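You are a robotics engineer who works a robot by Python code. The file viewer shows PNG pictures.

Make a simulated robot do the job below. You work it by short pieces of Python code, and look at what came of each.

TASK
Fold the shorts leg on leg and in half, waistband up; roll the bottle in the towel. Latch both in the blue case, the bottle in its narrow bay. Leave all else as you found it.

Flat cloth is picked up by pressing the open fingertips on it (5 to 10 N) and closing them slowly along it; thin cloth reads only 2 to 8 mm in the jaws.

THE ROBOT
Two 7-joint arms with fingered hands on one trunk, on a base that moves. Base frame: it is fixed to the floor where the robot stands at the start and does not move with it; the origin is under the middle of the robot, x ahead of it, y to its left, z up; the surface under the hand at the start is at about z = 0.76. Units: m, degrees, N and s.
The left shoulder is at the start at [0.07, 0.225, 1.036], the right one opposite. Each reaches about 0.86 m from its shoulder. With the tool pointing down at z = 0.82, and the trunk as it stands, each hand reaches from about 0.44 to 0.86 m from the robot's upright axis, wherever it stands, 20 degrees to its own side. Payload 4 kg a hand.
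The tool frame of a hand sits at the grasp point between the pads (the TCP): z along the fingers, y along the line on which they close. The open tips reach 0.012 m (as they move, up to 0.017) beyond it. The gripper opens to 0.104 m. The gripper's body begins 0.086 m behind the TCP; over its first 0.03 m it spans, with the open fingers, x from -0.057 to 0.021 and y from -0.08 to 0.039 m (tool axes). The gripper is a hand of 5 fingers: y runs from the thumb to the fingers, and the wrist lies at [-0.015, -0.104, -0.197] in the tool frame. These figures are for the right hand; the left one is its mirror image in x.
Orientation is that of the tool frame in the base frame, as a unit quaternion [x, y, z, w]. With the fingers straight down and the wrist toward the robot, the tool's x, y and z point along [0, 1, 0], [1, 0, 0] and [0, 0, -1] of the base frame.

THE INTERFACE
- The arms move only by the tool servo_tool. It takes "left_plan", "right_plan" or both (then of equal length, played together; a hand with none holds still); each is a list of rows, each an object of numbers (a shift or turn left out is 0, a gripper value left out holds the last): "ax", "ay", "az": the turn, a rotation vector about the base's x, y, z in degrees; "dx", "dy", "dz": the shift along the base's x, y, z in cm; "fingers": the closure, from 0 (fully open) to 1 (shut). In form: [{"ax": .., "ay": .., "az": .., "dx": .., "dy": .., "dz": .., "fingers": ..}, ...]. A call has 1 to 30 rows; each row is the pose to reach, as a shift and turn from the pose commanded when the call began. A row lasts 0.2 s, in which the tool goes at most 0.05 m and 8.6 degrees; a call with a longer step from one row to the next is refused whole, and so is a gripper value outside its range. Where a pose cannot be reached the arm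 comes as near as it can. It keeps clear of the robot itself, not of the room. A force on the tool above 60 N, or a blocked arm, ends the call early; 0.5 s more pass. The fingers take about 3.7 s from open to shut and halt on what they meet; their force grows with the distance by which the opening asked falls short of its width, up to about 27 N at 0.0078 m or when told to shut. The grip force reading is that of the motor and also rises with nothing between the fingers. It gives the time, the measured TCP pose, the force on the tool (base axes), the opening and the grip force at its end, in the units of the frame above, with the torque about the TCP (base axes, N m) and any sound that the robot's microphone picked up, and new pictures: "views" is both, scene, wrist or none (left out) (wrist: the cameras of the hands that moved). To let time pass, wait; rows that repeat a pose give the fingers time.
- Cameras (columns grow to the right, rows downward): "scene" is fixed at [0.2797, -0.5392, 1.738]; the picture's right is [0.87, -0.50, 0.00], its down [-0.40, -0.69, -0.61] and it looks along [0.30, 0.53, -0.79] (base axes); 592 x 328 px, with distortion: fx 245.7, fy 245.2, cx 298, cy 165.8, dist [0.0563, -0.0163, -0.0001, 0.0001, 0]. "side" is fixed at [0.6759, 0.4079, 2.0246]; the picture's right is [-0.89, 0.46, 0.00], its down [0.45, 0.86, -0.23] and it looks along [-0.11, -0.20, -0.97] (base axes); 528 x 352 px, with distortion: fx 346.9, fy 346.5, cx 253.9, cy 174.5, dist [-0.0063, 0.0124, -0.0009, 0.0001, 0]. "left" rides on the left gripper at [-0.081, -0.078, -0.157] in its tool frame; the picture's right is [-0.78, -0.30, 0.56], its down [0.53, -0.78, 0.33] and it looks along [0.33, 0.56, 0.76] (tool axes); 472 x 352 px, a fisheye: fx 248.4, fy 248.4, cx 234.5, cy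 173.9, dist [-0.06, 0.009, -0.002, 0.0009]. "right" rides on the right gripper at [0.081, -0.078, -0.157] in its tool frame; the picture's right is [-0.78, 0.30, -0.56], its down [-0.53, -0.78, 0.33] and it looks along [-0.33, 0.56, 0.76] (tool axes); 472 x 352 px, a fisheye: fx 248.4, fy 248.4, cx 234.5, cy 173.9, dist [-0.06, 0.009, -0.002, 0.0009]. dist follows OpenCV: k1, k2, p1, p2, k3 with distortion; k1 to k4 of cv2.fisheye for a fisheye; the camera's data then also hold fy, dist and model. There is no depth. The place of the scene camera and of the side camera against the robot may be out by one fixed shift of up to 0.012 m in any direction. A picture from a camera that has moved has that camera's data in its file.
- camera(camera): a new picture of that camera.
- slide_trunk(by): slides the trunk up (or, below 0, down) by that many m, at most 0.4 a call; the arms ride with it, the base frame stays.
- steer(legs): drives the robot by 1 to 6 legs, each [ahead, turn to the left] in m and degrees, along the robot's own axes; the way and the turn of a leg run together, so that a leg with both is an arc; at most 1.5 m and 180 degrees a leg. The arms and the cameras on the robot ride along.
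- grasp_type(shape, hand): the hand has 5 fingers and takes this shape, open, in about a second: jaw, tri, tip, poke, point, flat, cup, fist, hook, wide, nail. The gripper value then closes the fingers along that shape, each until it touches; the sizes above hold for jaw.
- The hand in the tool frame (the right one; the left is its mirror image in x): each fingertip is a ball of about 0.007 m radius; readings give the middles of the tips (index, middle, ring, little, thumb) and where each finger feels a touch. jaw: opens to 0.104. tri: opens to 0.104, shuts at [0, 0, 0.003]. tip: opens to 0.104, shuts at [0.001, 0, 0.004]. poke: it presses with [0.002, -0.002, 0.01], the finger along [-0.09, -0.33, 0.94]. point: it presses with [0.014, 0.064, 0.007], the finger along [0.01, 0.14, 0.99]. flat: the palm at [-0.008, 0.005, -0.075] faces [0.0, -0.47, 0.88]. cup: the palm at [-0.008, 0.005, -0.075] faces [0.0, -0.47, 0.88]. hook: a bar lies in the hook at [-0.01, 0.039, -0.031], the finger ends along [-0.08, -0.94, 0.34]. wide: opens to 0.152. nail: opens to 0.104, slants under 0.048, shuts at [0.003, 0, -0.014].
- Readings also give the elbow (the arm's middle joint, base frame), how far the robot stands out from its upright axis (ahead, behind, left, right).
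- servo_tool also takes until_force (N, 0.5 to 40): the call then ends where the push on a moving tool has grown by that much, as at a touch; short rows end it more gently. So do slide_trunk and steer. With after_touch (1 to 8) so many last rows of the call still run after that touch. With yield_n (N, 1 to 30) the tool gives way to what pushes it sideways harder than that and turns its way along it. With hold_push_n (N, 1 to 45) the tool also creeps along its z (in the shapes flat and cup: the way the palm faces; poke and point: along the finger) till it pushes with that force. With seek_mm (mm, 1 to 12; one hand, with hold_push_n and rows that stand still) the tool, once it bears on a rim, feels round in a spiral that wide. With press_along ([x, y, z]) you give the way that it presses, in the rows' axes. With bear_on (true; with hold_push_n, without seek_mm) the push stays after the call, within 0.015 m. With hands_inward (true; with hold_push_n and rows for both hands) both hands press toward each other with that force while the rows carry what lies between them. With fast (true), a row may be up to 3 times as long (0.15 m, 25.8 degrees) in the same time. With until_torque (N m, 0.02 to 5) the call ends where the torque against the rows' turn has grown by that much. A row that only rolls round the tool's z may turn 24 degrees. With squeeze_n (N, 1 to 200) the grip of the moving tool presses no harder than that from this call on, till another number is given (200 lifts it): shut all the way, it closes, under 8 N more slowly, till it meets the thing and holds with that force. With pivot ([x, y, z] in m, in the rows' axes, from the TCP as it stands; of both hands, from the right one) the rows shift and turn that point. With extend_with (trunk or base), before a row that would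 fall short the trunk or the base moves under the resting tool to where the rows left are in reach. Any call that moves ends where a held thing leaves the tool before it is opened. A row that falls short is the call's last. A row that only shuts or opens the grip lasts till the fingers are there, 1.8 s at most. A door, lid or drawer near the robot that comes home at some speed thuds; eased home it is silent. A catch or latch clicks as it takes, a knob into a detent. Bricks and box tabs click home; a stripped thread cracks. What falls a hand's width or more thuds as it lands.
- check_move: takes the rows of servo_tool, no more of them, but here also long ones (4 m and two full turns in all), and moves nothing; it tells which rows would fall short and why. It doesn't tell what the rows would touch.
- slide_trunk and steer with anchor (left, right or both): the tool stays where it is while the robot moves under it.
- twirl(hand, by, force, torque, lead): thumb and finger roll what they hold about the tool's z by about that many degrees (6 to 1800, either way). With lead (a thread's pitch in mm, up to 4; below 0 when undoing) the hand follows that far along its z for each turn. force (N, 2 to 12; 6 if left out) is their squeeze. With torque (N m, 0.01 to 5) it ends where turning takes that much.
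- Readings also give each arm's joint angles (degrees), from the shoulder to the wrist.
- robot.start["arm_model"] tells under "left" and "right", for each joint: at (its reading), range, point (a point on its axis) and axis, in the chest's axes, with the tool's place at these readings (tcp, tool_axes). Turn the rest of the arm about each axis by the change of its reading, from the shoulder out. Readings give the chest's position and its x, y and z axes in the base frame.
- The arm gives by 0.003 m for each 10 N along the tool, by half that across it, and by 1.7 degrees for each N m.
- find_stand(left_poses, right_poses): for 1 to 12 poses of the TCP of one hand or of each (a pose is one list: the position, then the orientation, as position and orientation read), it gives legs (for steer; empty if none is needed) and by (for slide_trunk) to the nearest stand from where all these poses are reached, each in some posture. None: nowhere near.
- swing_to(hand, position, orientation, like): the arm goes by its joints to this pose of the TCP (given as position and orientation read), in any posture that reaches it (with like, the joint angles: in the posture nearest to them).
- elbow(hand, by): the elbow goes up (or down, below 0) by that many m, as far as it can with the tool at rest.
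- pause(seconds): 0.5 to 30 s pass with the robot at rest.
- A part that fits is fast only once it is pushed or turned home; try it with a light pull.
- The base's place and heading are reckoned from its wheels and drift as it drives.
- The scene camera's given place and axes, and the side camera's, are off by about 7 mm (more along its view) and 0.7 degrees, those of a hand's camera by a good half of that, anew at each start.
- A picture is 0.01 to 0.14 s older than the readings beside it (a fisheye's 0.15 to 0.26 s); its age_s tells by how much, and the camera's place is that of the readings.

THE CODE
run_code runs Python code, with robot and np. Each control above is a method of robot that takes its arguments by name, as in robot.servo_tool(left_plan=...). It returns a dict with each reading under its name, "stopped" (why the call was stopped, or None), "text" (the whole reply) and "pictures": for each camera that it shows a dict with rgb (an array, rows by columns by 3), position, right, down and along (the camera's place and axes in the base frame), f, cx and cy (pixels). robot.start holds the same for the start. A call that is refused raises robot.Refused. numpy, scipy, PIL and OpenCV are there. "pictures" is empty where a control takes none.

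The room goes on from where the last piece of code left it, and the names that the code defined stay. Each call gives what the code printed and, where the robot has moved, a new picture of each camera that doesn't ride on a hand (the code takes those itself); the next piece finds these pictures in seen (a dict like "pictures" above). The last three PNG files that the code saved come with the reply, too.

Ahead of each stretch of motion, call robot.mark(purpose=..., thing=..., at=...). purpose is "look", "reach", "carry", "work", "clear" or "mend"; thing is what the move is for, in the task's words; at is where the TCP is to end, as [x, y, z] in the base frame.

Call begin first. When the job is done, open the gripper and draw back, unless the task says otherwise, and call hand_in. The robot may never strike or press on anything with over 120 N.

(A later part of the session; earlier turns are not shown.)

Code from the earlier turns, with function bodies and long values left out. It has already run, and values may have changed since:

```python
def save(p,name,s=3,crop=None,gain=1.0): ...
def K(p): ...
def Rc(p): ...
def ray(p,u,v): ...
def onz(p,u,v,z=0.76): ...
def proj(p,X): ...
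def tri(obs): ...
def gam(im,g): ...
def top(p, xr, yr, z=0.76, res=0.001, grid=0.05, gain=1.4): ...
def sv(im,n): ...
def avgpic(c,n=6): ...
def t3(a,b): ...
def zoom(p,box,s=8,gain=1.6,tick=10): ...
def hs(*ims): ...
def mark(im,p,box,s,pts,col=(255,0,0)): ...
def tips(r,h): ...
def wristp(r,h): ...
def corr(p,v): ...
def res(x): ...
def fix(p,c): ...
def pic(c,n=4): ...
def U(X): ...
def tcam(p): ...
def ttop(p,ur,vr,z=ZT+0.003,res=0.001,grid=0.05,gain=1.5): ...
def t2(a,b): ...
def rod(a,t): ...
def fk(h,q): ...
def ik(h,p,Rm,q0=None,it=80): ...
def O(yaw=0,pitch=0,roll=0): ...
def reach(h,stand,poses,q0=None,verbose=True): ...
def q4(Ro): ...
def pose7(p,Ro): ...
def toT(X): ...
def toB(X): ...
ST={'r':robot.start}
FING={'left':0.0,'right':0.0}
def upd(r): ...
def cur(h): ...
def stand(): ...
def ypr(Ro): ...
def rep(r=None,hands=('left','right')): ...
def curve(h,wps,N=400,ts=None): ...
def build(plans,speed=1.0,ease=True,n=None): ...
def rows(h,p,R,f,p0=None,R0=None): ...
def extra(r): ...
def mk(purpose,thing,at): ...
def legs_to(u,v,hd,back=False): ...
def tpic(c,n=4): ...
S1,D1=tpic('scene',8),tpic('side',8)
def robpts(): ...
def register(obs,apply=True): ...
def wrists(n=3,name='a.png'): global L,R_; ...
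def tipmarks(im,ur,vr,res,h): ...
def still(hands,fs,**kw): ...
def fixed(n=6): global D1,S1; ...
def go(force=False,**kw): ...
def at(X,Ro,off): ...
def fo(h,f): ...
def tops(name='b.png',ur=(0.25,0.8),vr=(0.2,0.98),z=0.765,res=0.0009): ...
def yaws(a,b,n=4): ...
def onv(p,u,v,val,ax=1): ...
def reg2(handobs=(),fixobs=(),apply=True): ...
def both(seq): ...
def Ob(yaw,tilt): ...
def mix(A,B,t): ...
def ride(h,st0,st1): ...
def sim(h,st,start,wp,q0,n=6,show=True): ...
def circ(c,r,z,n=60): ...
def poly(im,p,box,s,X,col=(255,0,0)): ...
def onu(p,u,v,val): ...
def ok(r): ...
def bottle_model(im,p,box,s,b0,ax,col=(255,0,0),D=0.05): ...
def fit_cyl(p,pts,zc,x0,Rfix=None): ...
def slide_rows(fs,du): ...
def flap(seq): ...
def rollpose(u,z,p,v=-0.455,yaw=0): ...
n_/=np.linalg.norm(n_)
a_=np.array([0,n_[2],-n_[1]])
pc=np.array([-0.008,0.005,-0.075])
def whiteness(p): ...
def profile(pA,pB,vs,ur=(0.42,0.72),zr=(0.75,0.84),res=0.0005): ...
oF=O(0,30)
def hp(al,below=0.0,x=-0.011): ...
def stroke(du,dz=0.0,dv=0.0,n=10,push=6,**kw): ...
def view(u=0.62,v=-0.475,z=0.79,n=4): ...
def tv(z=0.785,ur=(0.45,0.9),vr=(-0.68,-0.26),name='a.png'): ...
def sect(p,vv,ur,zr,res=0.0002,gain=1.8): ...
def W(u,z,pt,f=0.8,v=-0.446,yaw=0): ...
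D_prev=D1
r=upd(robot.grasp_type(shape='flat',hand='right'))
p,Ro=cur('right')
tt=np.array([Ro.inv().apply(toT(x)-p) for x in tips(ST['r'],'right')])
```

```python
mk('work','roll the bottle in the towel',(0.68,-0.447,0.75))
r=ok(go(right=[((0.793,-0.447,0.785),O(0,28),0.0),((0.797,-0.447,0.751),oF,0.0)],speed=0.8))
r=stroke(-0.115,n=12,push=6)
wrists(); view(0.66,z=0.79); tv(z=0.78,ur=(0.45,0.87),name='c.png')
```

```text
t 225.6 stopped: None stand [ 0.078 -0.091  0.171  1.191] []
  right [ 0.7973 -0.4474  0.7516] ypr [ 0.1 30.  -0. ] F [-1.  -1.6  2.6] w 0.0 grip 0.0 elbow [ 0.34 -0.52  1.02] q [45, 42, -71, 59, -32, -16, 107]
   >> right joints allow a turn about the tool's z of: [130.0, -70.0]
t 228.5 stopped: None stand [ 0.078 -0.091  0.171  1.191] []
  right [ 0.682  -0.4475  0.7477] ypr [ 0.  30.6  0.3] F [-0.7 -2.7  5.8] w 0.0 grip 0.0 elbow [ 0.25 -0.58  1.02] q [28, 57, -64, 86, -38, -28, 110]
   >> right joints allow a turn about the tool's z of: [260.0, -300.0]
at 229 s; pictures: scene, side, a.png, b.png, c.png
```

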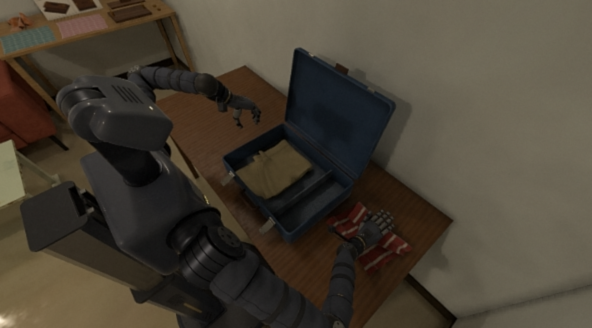

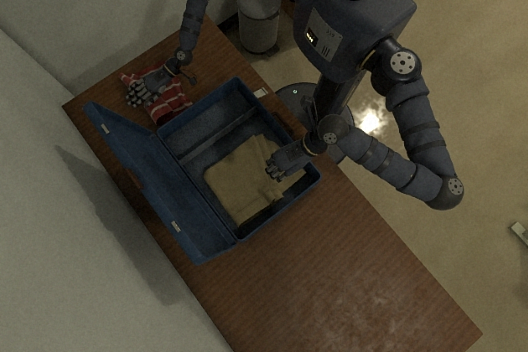

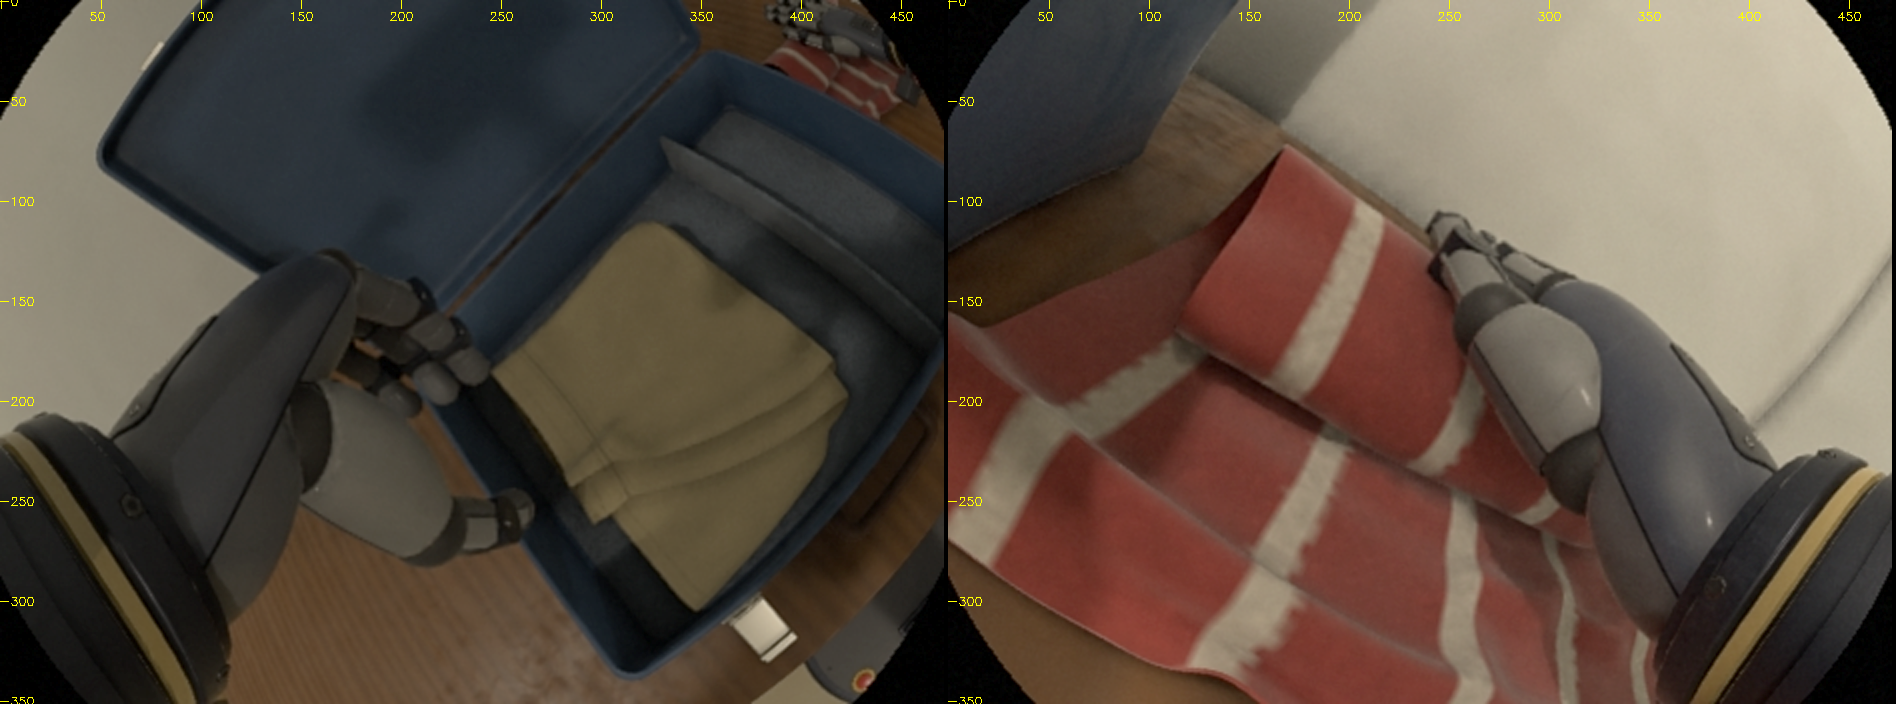

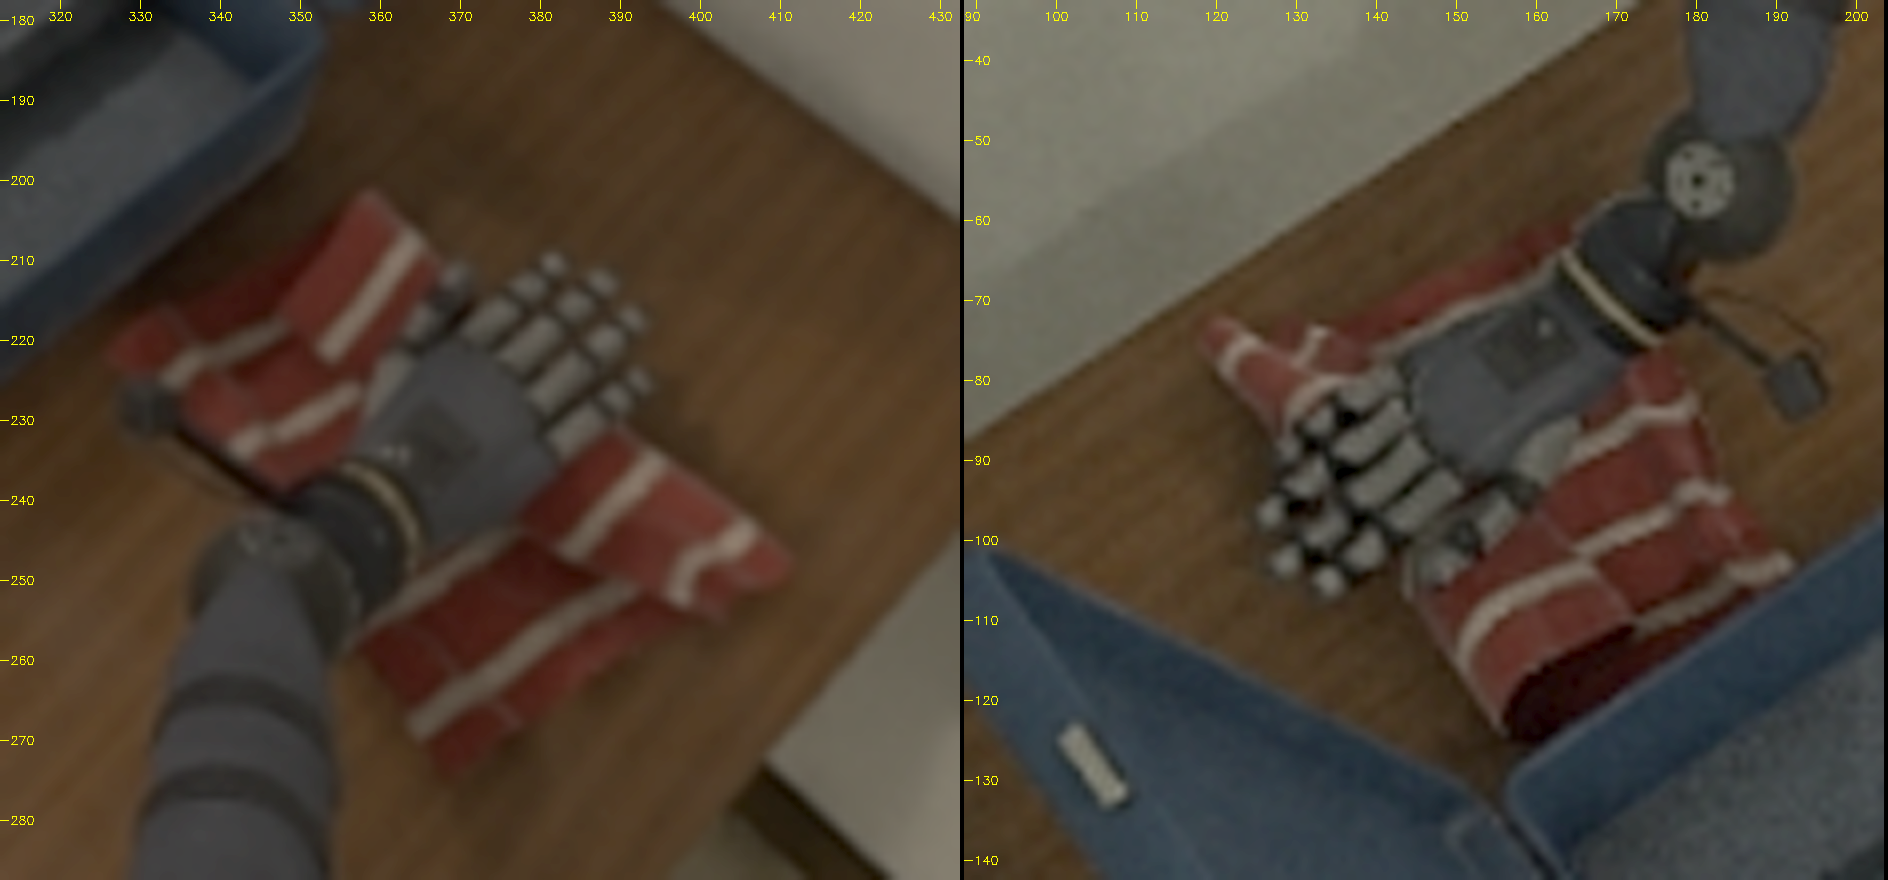

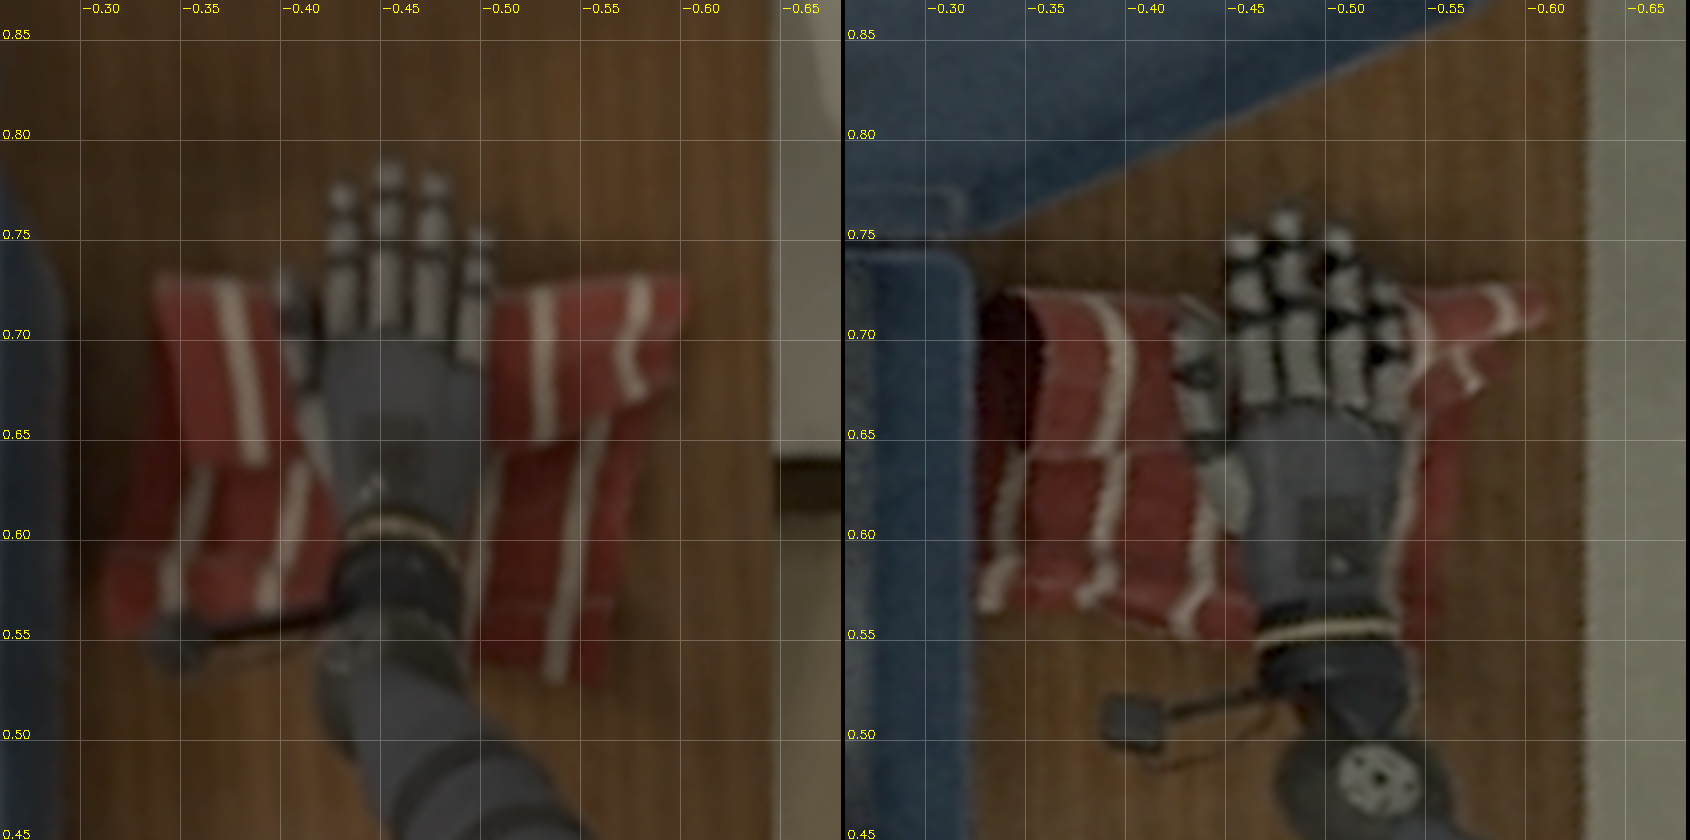

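```python
mk('work','roll the bottle in the towel',(0.578,-0.447,0.748))
r=stroke(-0.104,n=11,push=6)
wrists(); view(0.62,z=0.79); tv(z=0.78,ur=(0.42,0.84),name='c.png')
```

```text
t 231.2 stopped: None stand [ 0.078 -0.091  0.171  1.191] []
  right [ 0.5787 -0.4474  0.7424] ypr [ 0.  30.7 -0.2] F [ 0.2 -1.9  5.1] w 0.0 grip 0.1 elbow [ 0.2  -0.61  1.05] q [12, 67, -61, 102, -49, -38, 120]
   >> right joints allow a turn about the tool's z of: [300.0, -30.0]
at 231 s; pictures: scene, side, a.png, b.png, c.png
```

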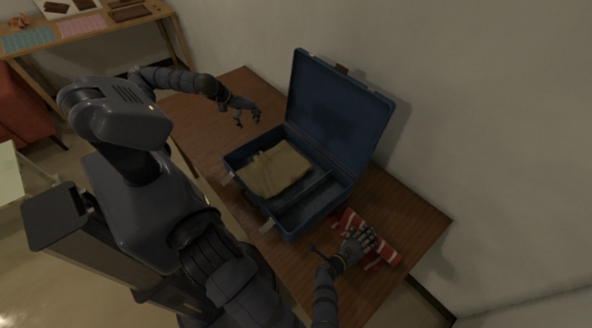

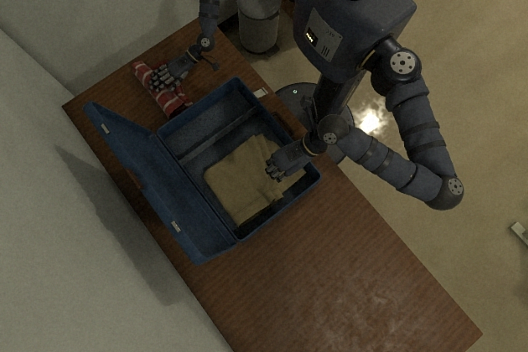

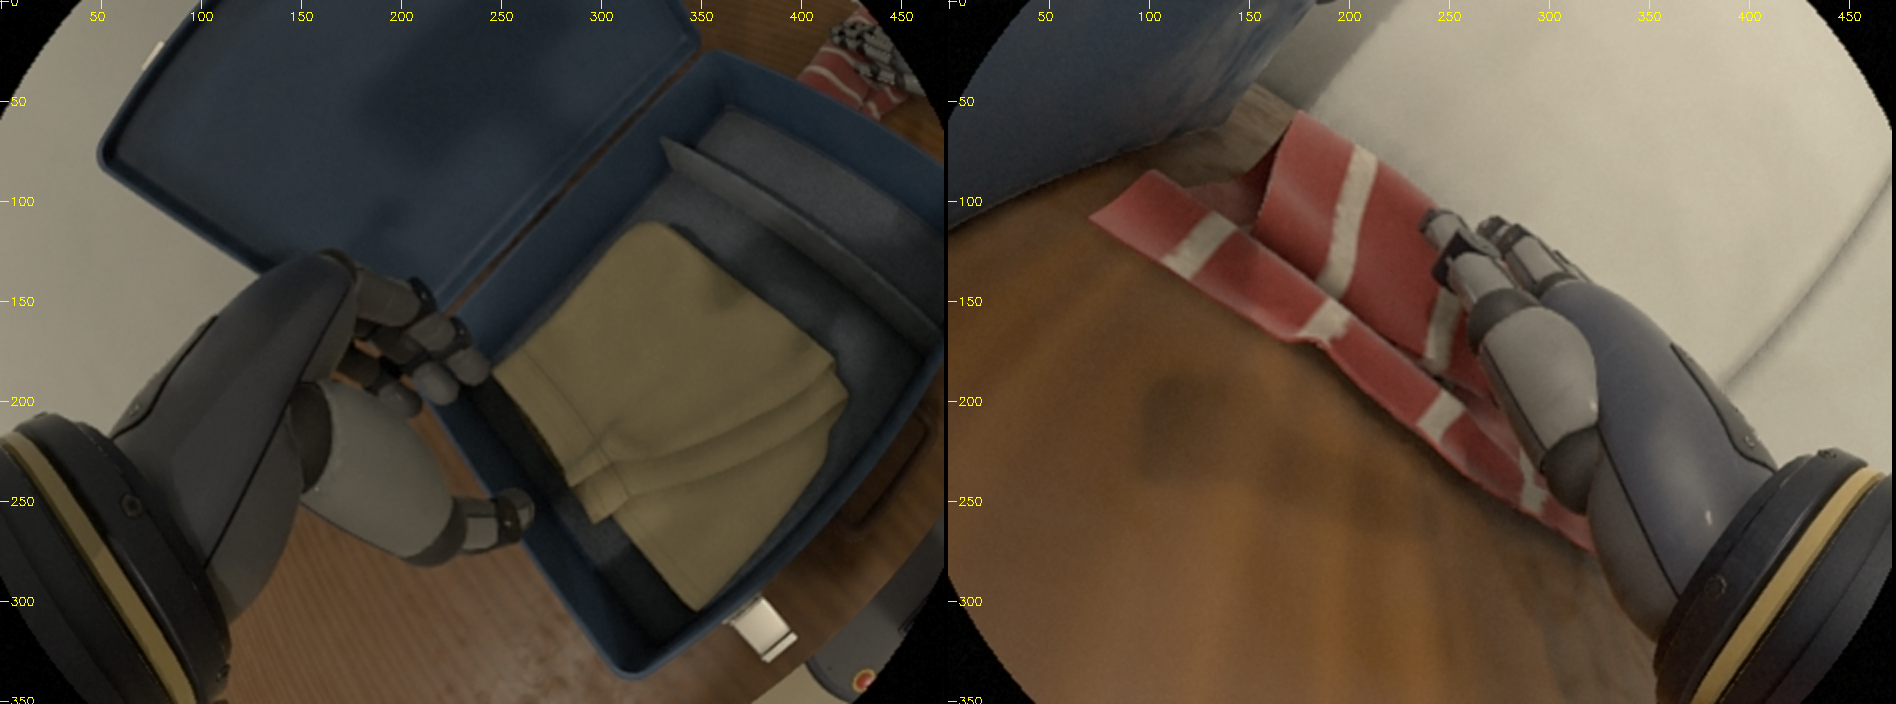

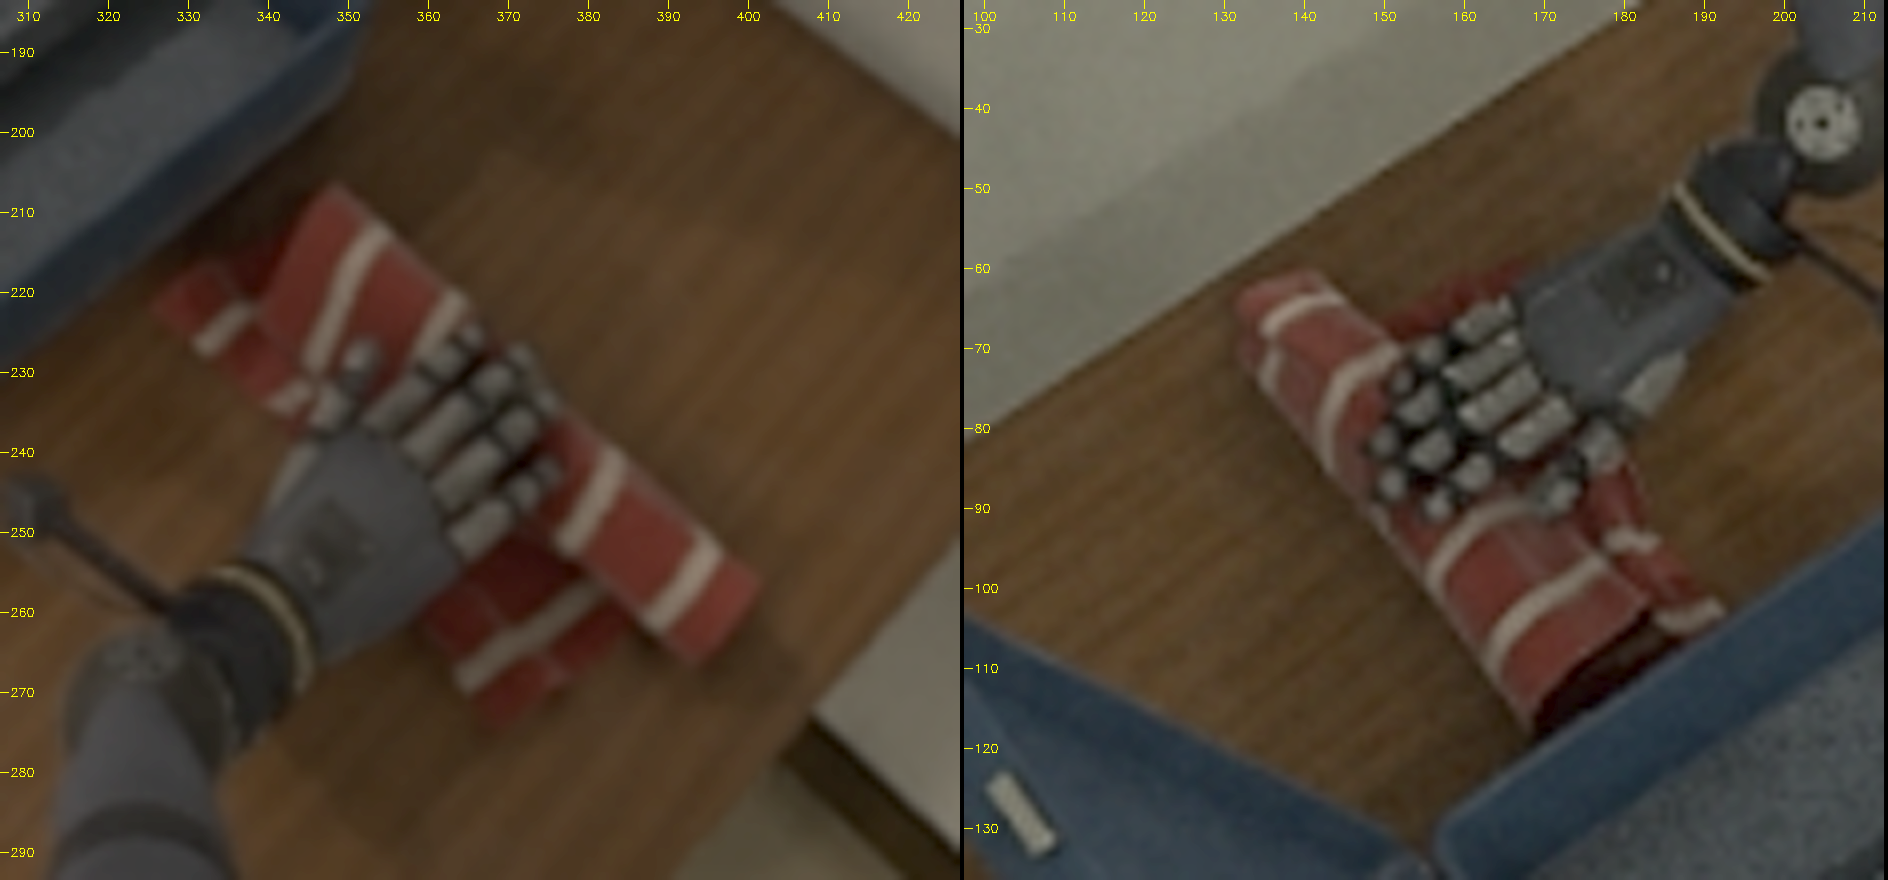

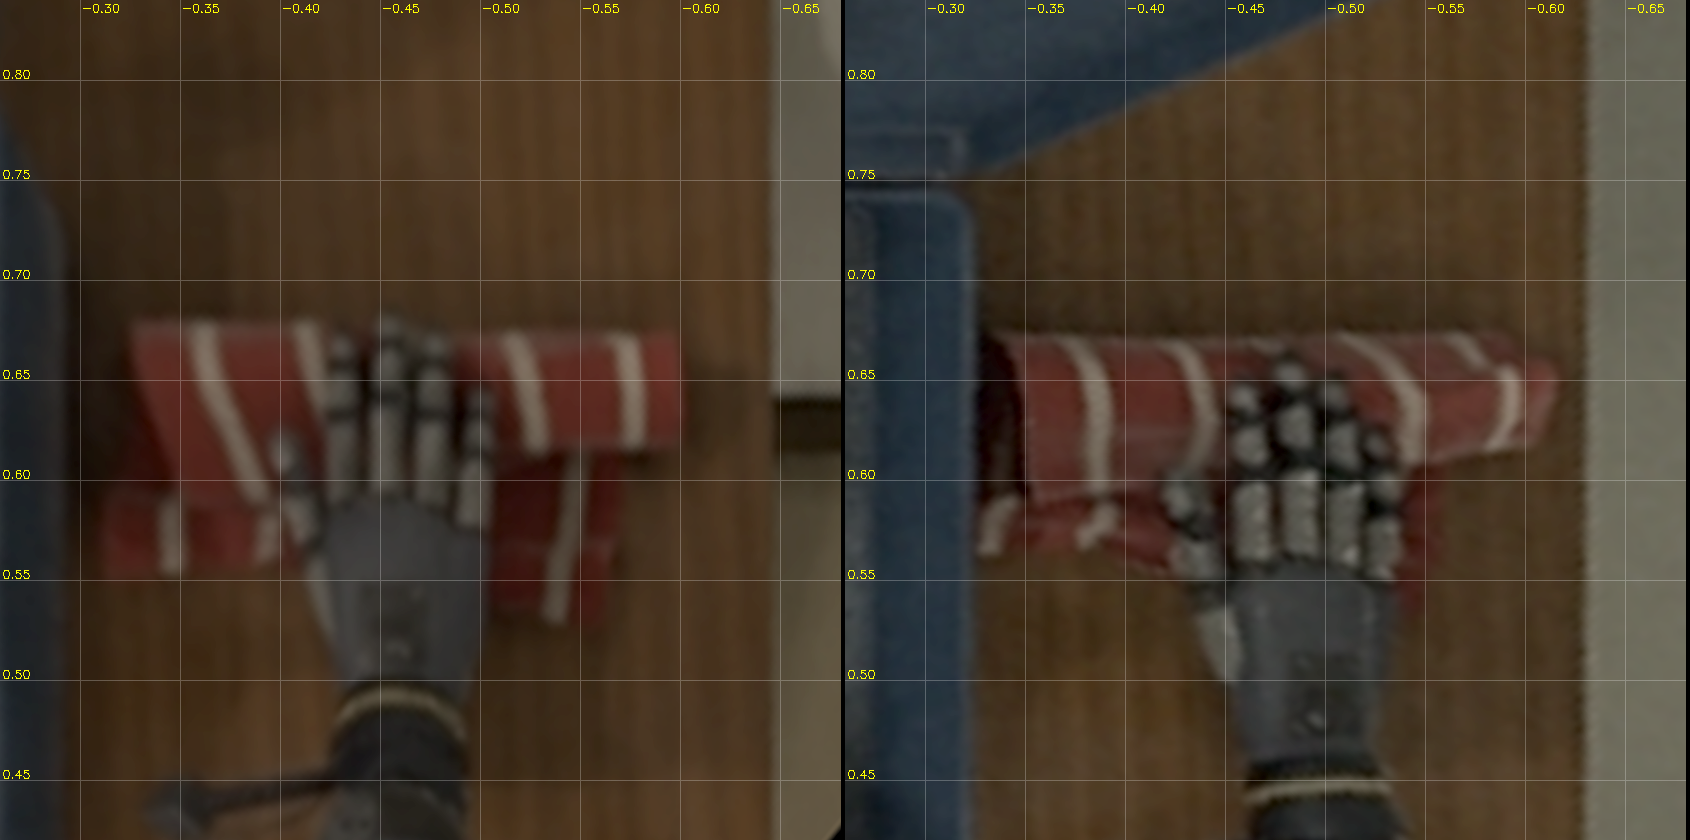

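```python
mk('work','roll the bottle in the towel',(0.47,-0.445,0.748))
r=ok(go(right=[((0.585,-0.447,0.762),oF,0.0),((0.64,-0.446,0.774),oF,0.0),((0.694,-0.445,0.768),oF,0.0),((0.698,-0.445,0.752),oF,0.0)],speed=0.9))
r=stroke(-0.13,n=13,push=6)
wrists(); view(0.58,z=0.79); tv(z=0.78,ur=(0.38,0.80),name='c.png')
```

```text
t 232.8 stopped: None stand [ 0.078 -0.091  0.171  1.192] []
  right [ 0.6987 -0.4447  0.7512] ypr [-0.  29.6  0.3] F [-0.9 -1.8  3.6] w 0.0 grip 0.1 elbow [ 0.26 -0.57  1.02] q [29, 55, -62, 84, -32, -26, 103]
   >> right joints allow a turn about the tool's z of: [230.0, -300.0]
t 235.9 stopped: None stand [ 0.078 -0.091  0.271  1.192] []
  right [ 0.568  -0.4446  0.749 ] ypr [ 0.1 29.9  0.3] F [-0.9 -1.6  5.6] w 0.0 grip 0.1 elbow [ 0.18 -0.61  1.05] q [6, 68, -55, 105, -47, -37, 117]
   >> right joints allow a turn about the tool's z of: [170.0, -30.0]
at 236 s; pictures: scene, side, a.png, b.png, c.png
```

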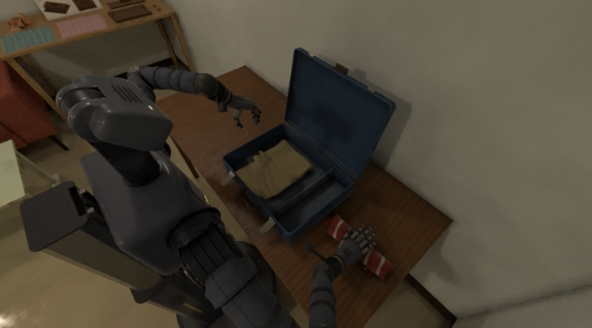

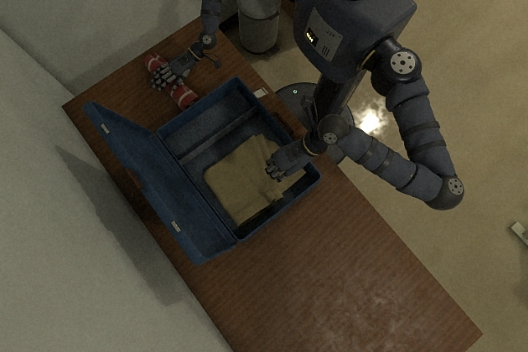

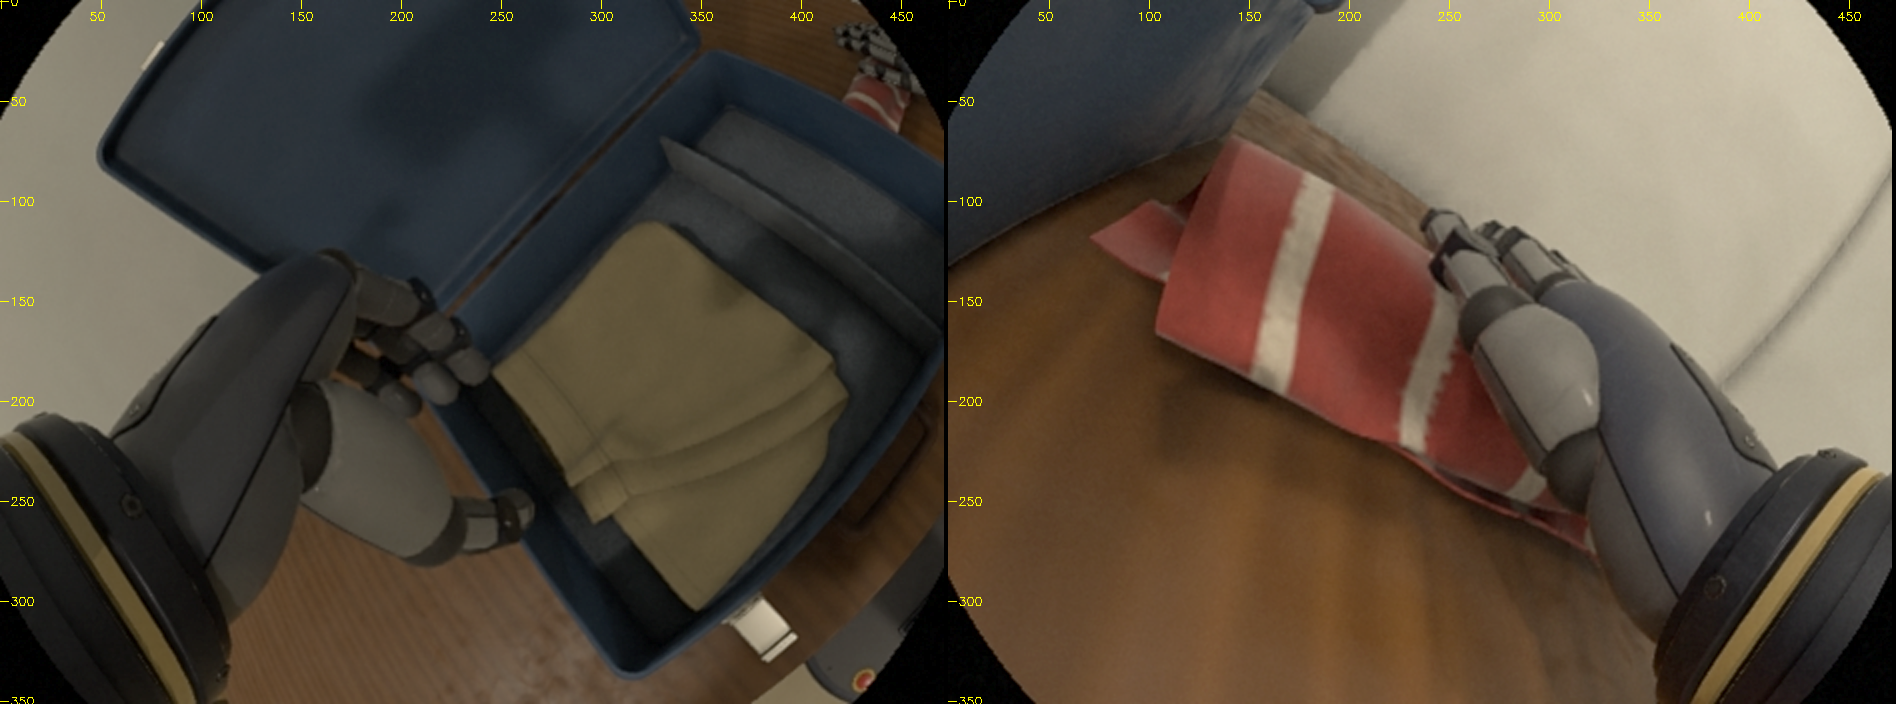

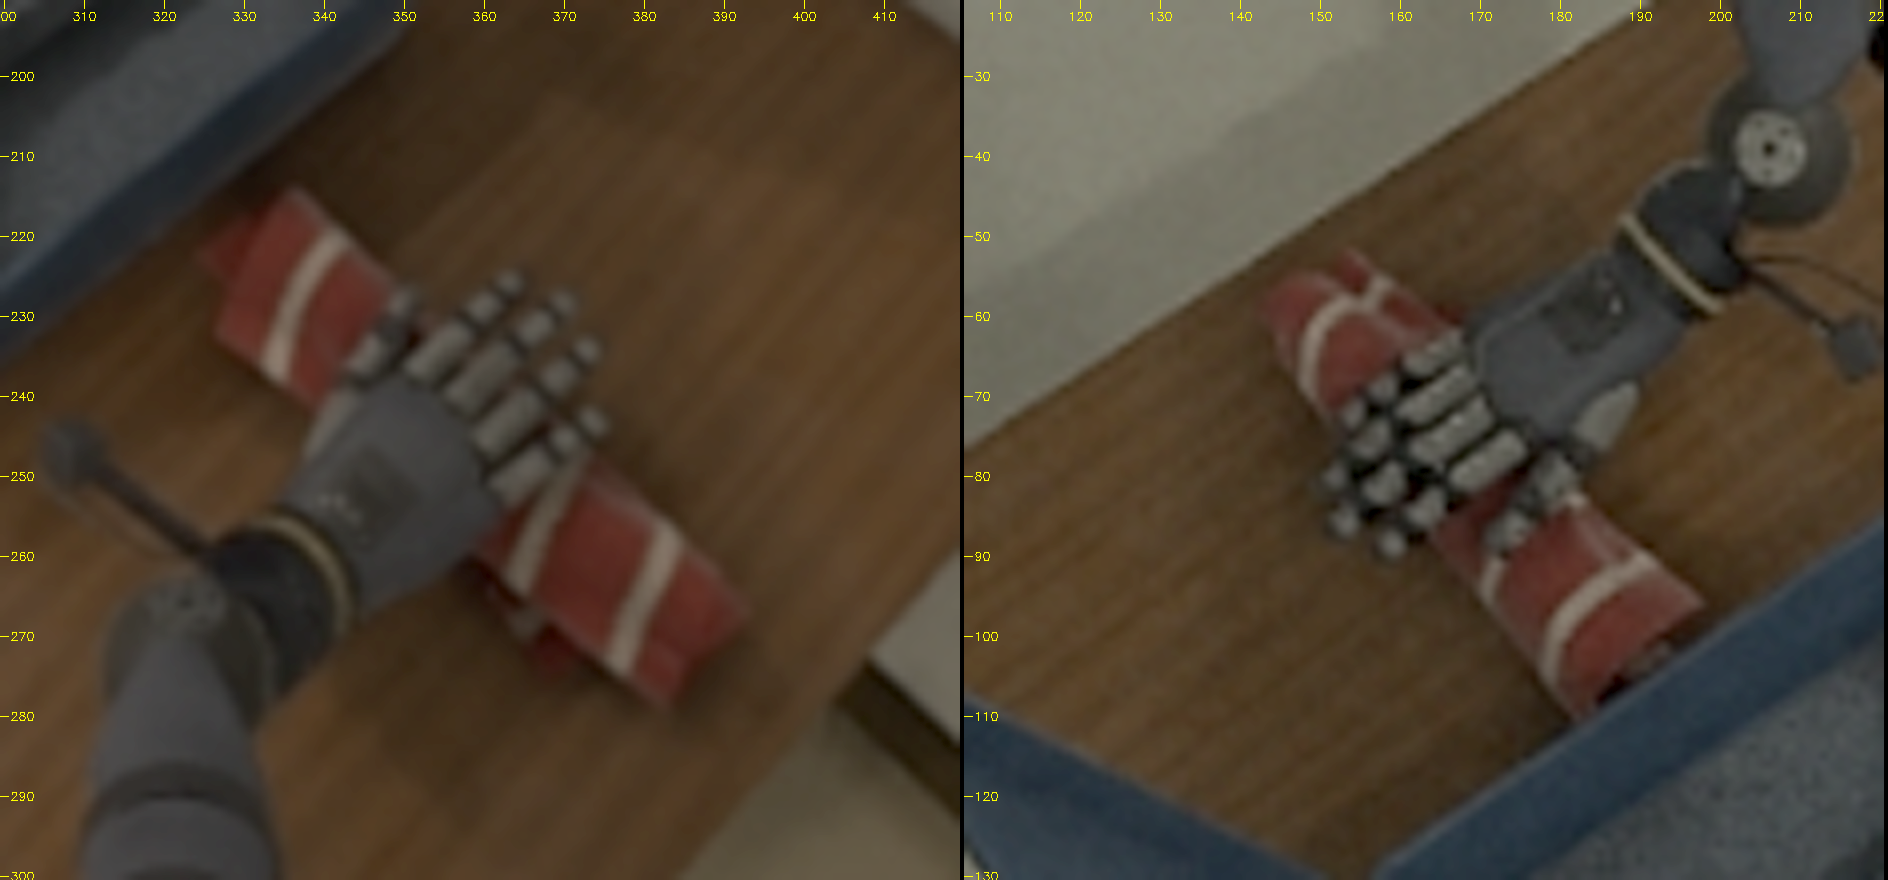

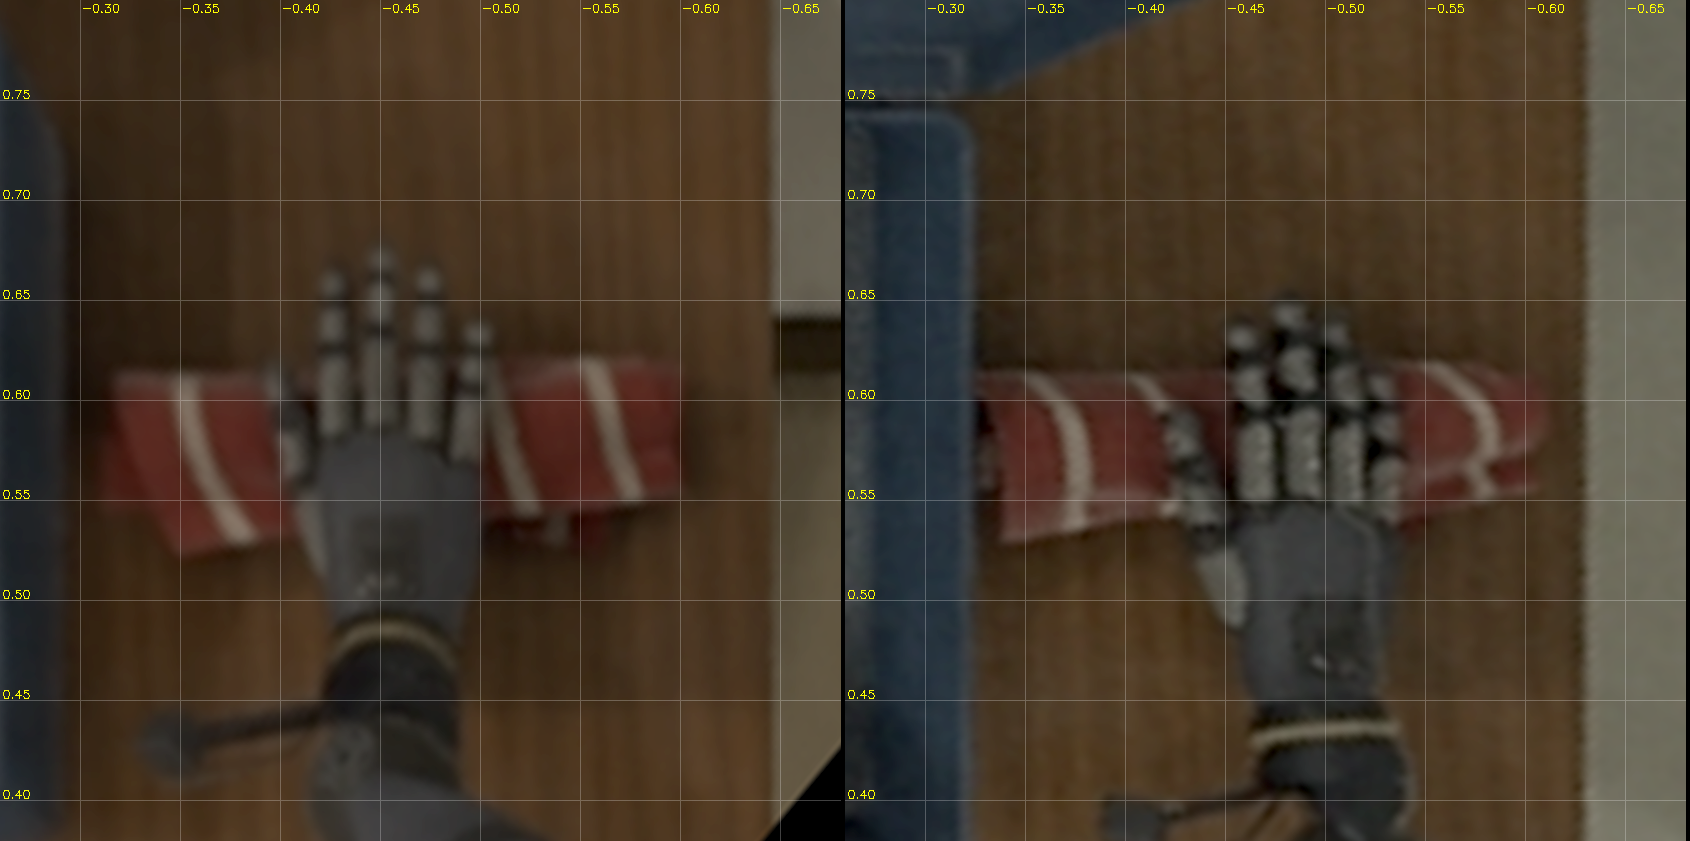

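```python
mk('work','roll the bottle in the towel',(0.468,-0.445,0.746))
r=ok(stroke(-0.10,n=10,push=6))
mk('reach','the rolled towel with the bottle',(0.53,-0.446,0.78))
r=ok(go(right=[((0.472,-0.445,0.778),O(0,28),0.0),((0.505,-0.445,0.835),O(0,13),0.0),((0.53,-0.446,0.862),O(0,0),0.0)]))
r=upd(robot.grasp_type(shape='jaw',hand='right')); rep(r,['right']); extra(r); FING['right']=0.0
wrists(); view(0.54,z=0.79); tv(z=0.785,ur=(0.35,0.75),name='c.png')
```

```text
t 238.4 stopped: None stand [ 0.078 -0.091  0.171  1.192] []
  right [ 0.4686 -0.4443  0.7452] ypr [ 0.1 30.8 -0.1] F [ 0.  -0.3  7. ] w 0.096 grip 0.1 elbow [ 0.15 -0.63  1.09] q [-9, 75, -56, 114, -62, -50, 129]
   >> right joints allow a turn about the tool's z of: [160.0, -70.0]
t 240.3 stopped: None stand [ 0.078 -0.091  0.171  1.192] []
  right [ 0.5299 -0.4469  0.8581] ypr [-0.3 -1.3  0.1] F [-0.1 -1.3  1.6] w 0.0 grip 0.0 elbow [ 0.19 -0.64  1.14] q [19, 82, -42, 123, 42, -51, 54]
   >> right joints allow a turn about the tool's z of: [120.0, -210.0]
t 241.2 stopped: None stand [ 0.078 -0.091  0.171  1.192] []
  right [ 0.5297 -0.4469  0.8577] ypr [-0.3 -1.3 -0.1] F [-0.2 -1.   1.5] w 0.0979 grip 0.1 elbow [ 0.19 -0.64  1.14] q [19, 82, -42, 123, 42, -51, 54]
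at 241 s; pictures: scene, side, a.png, b.png, c.png
```

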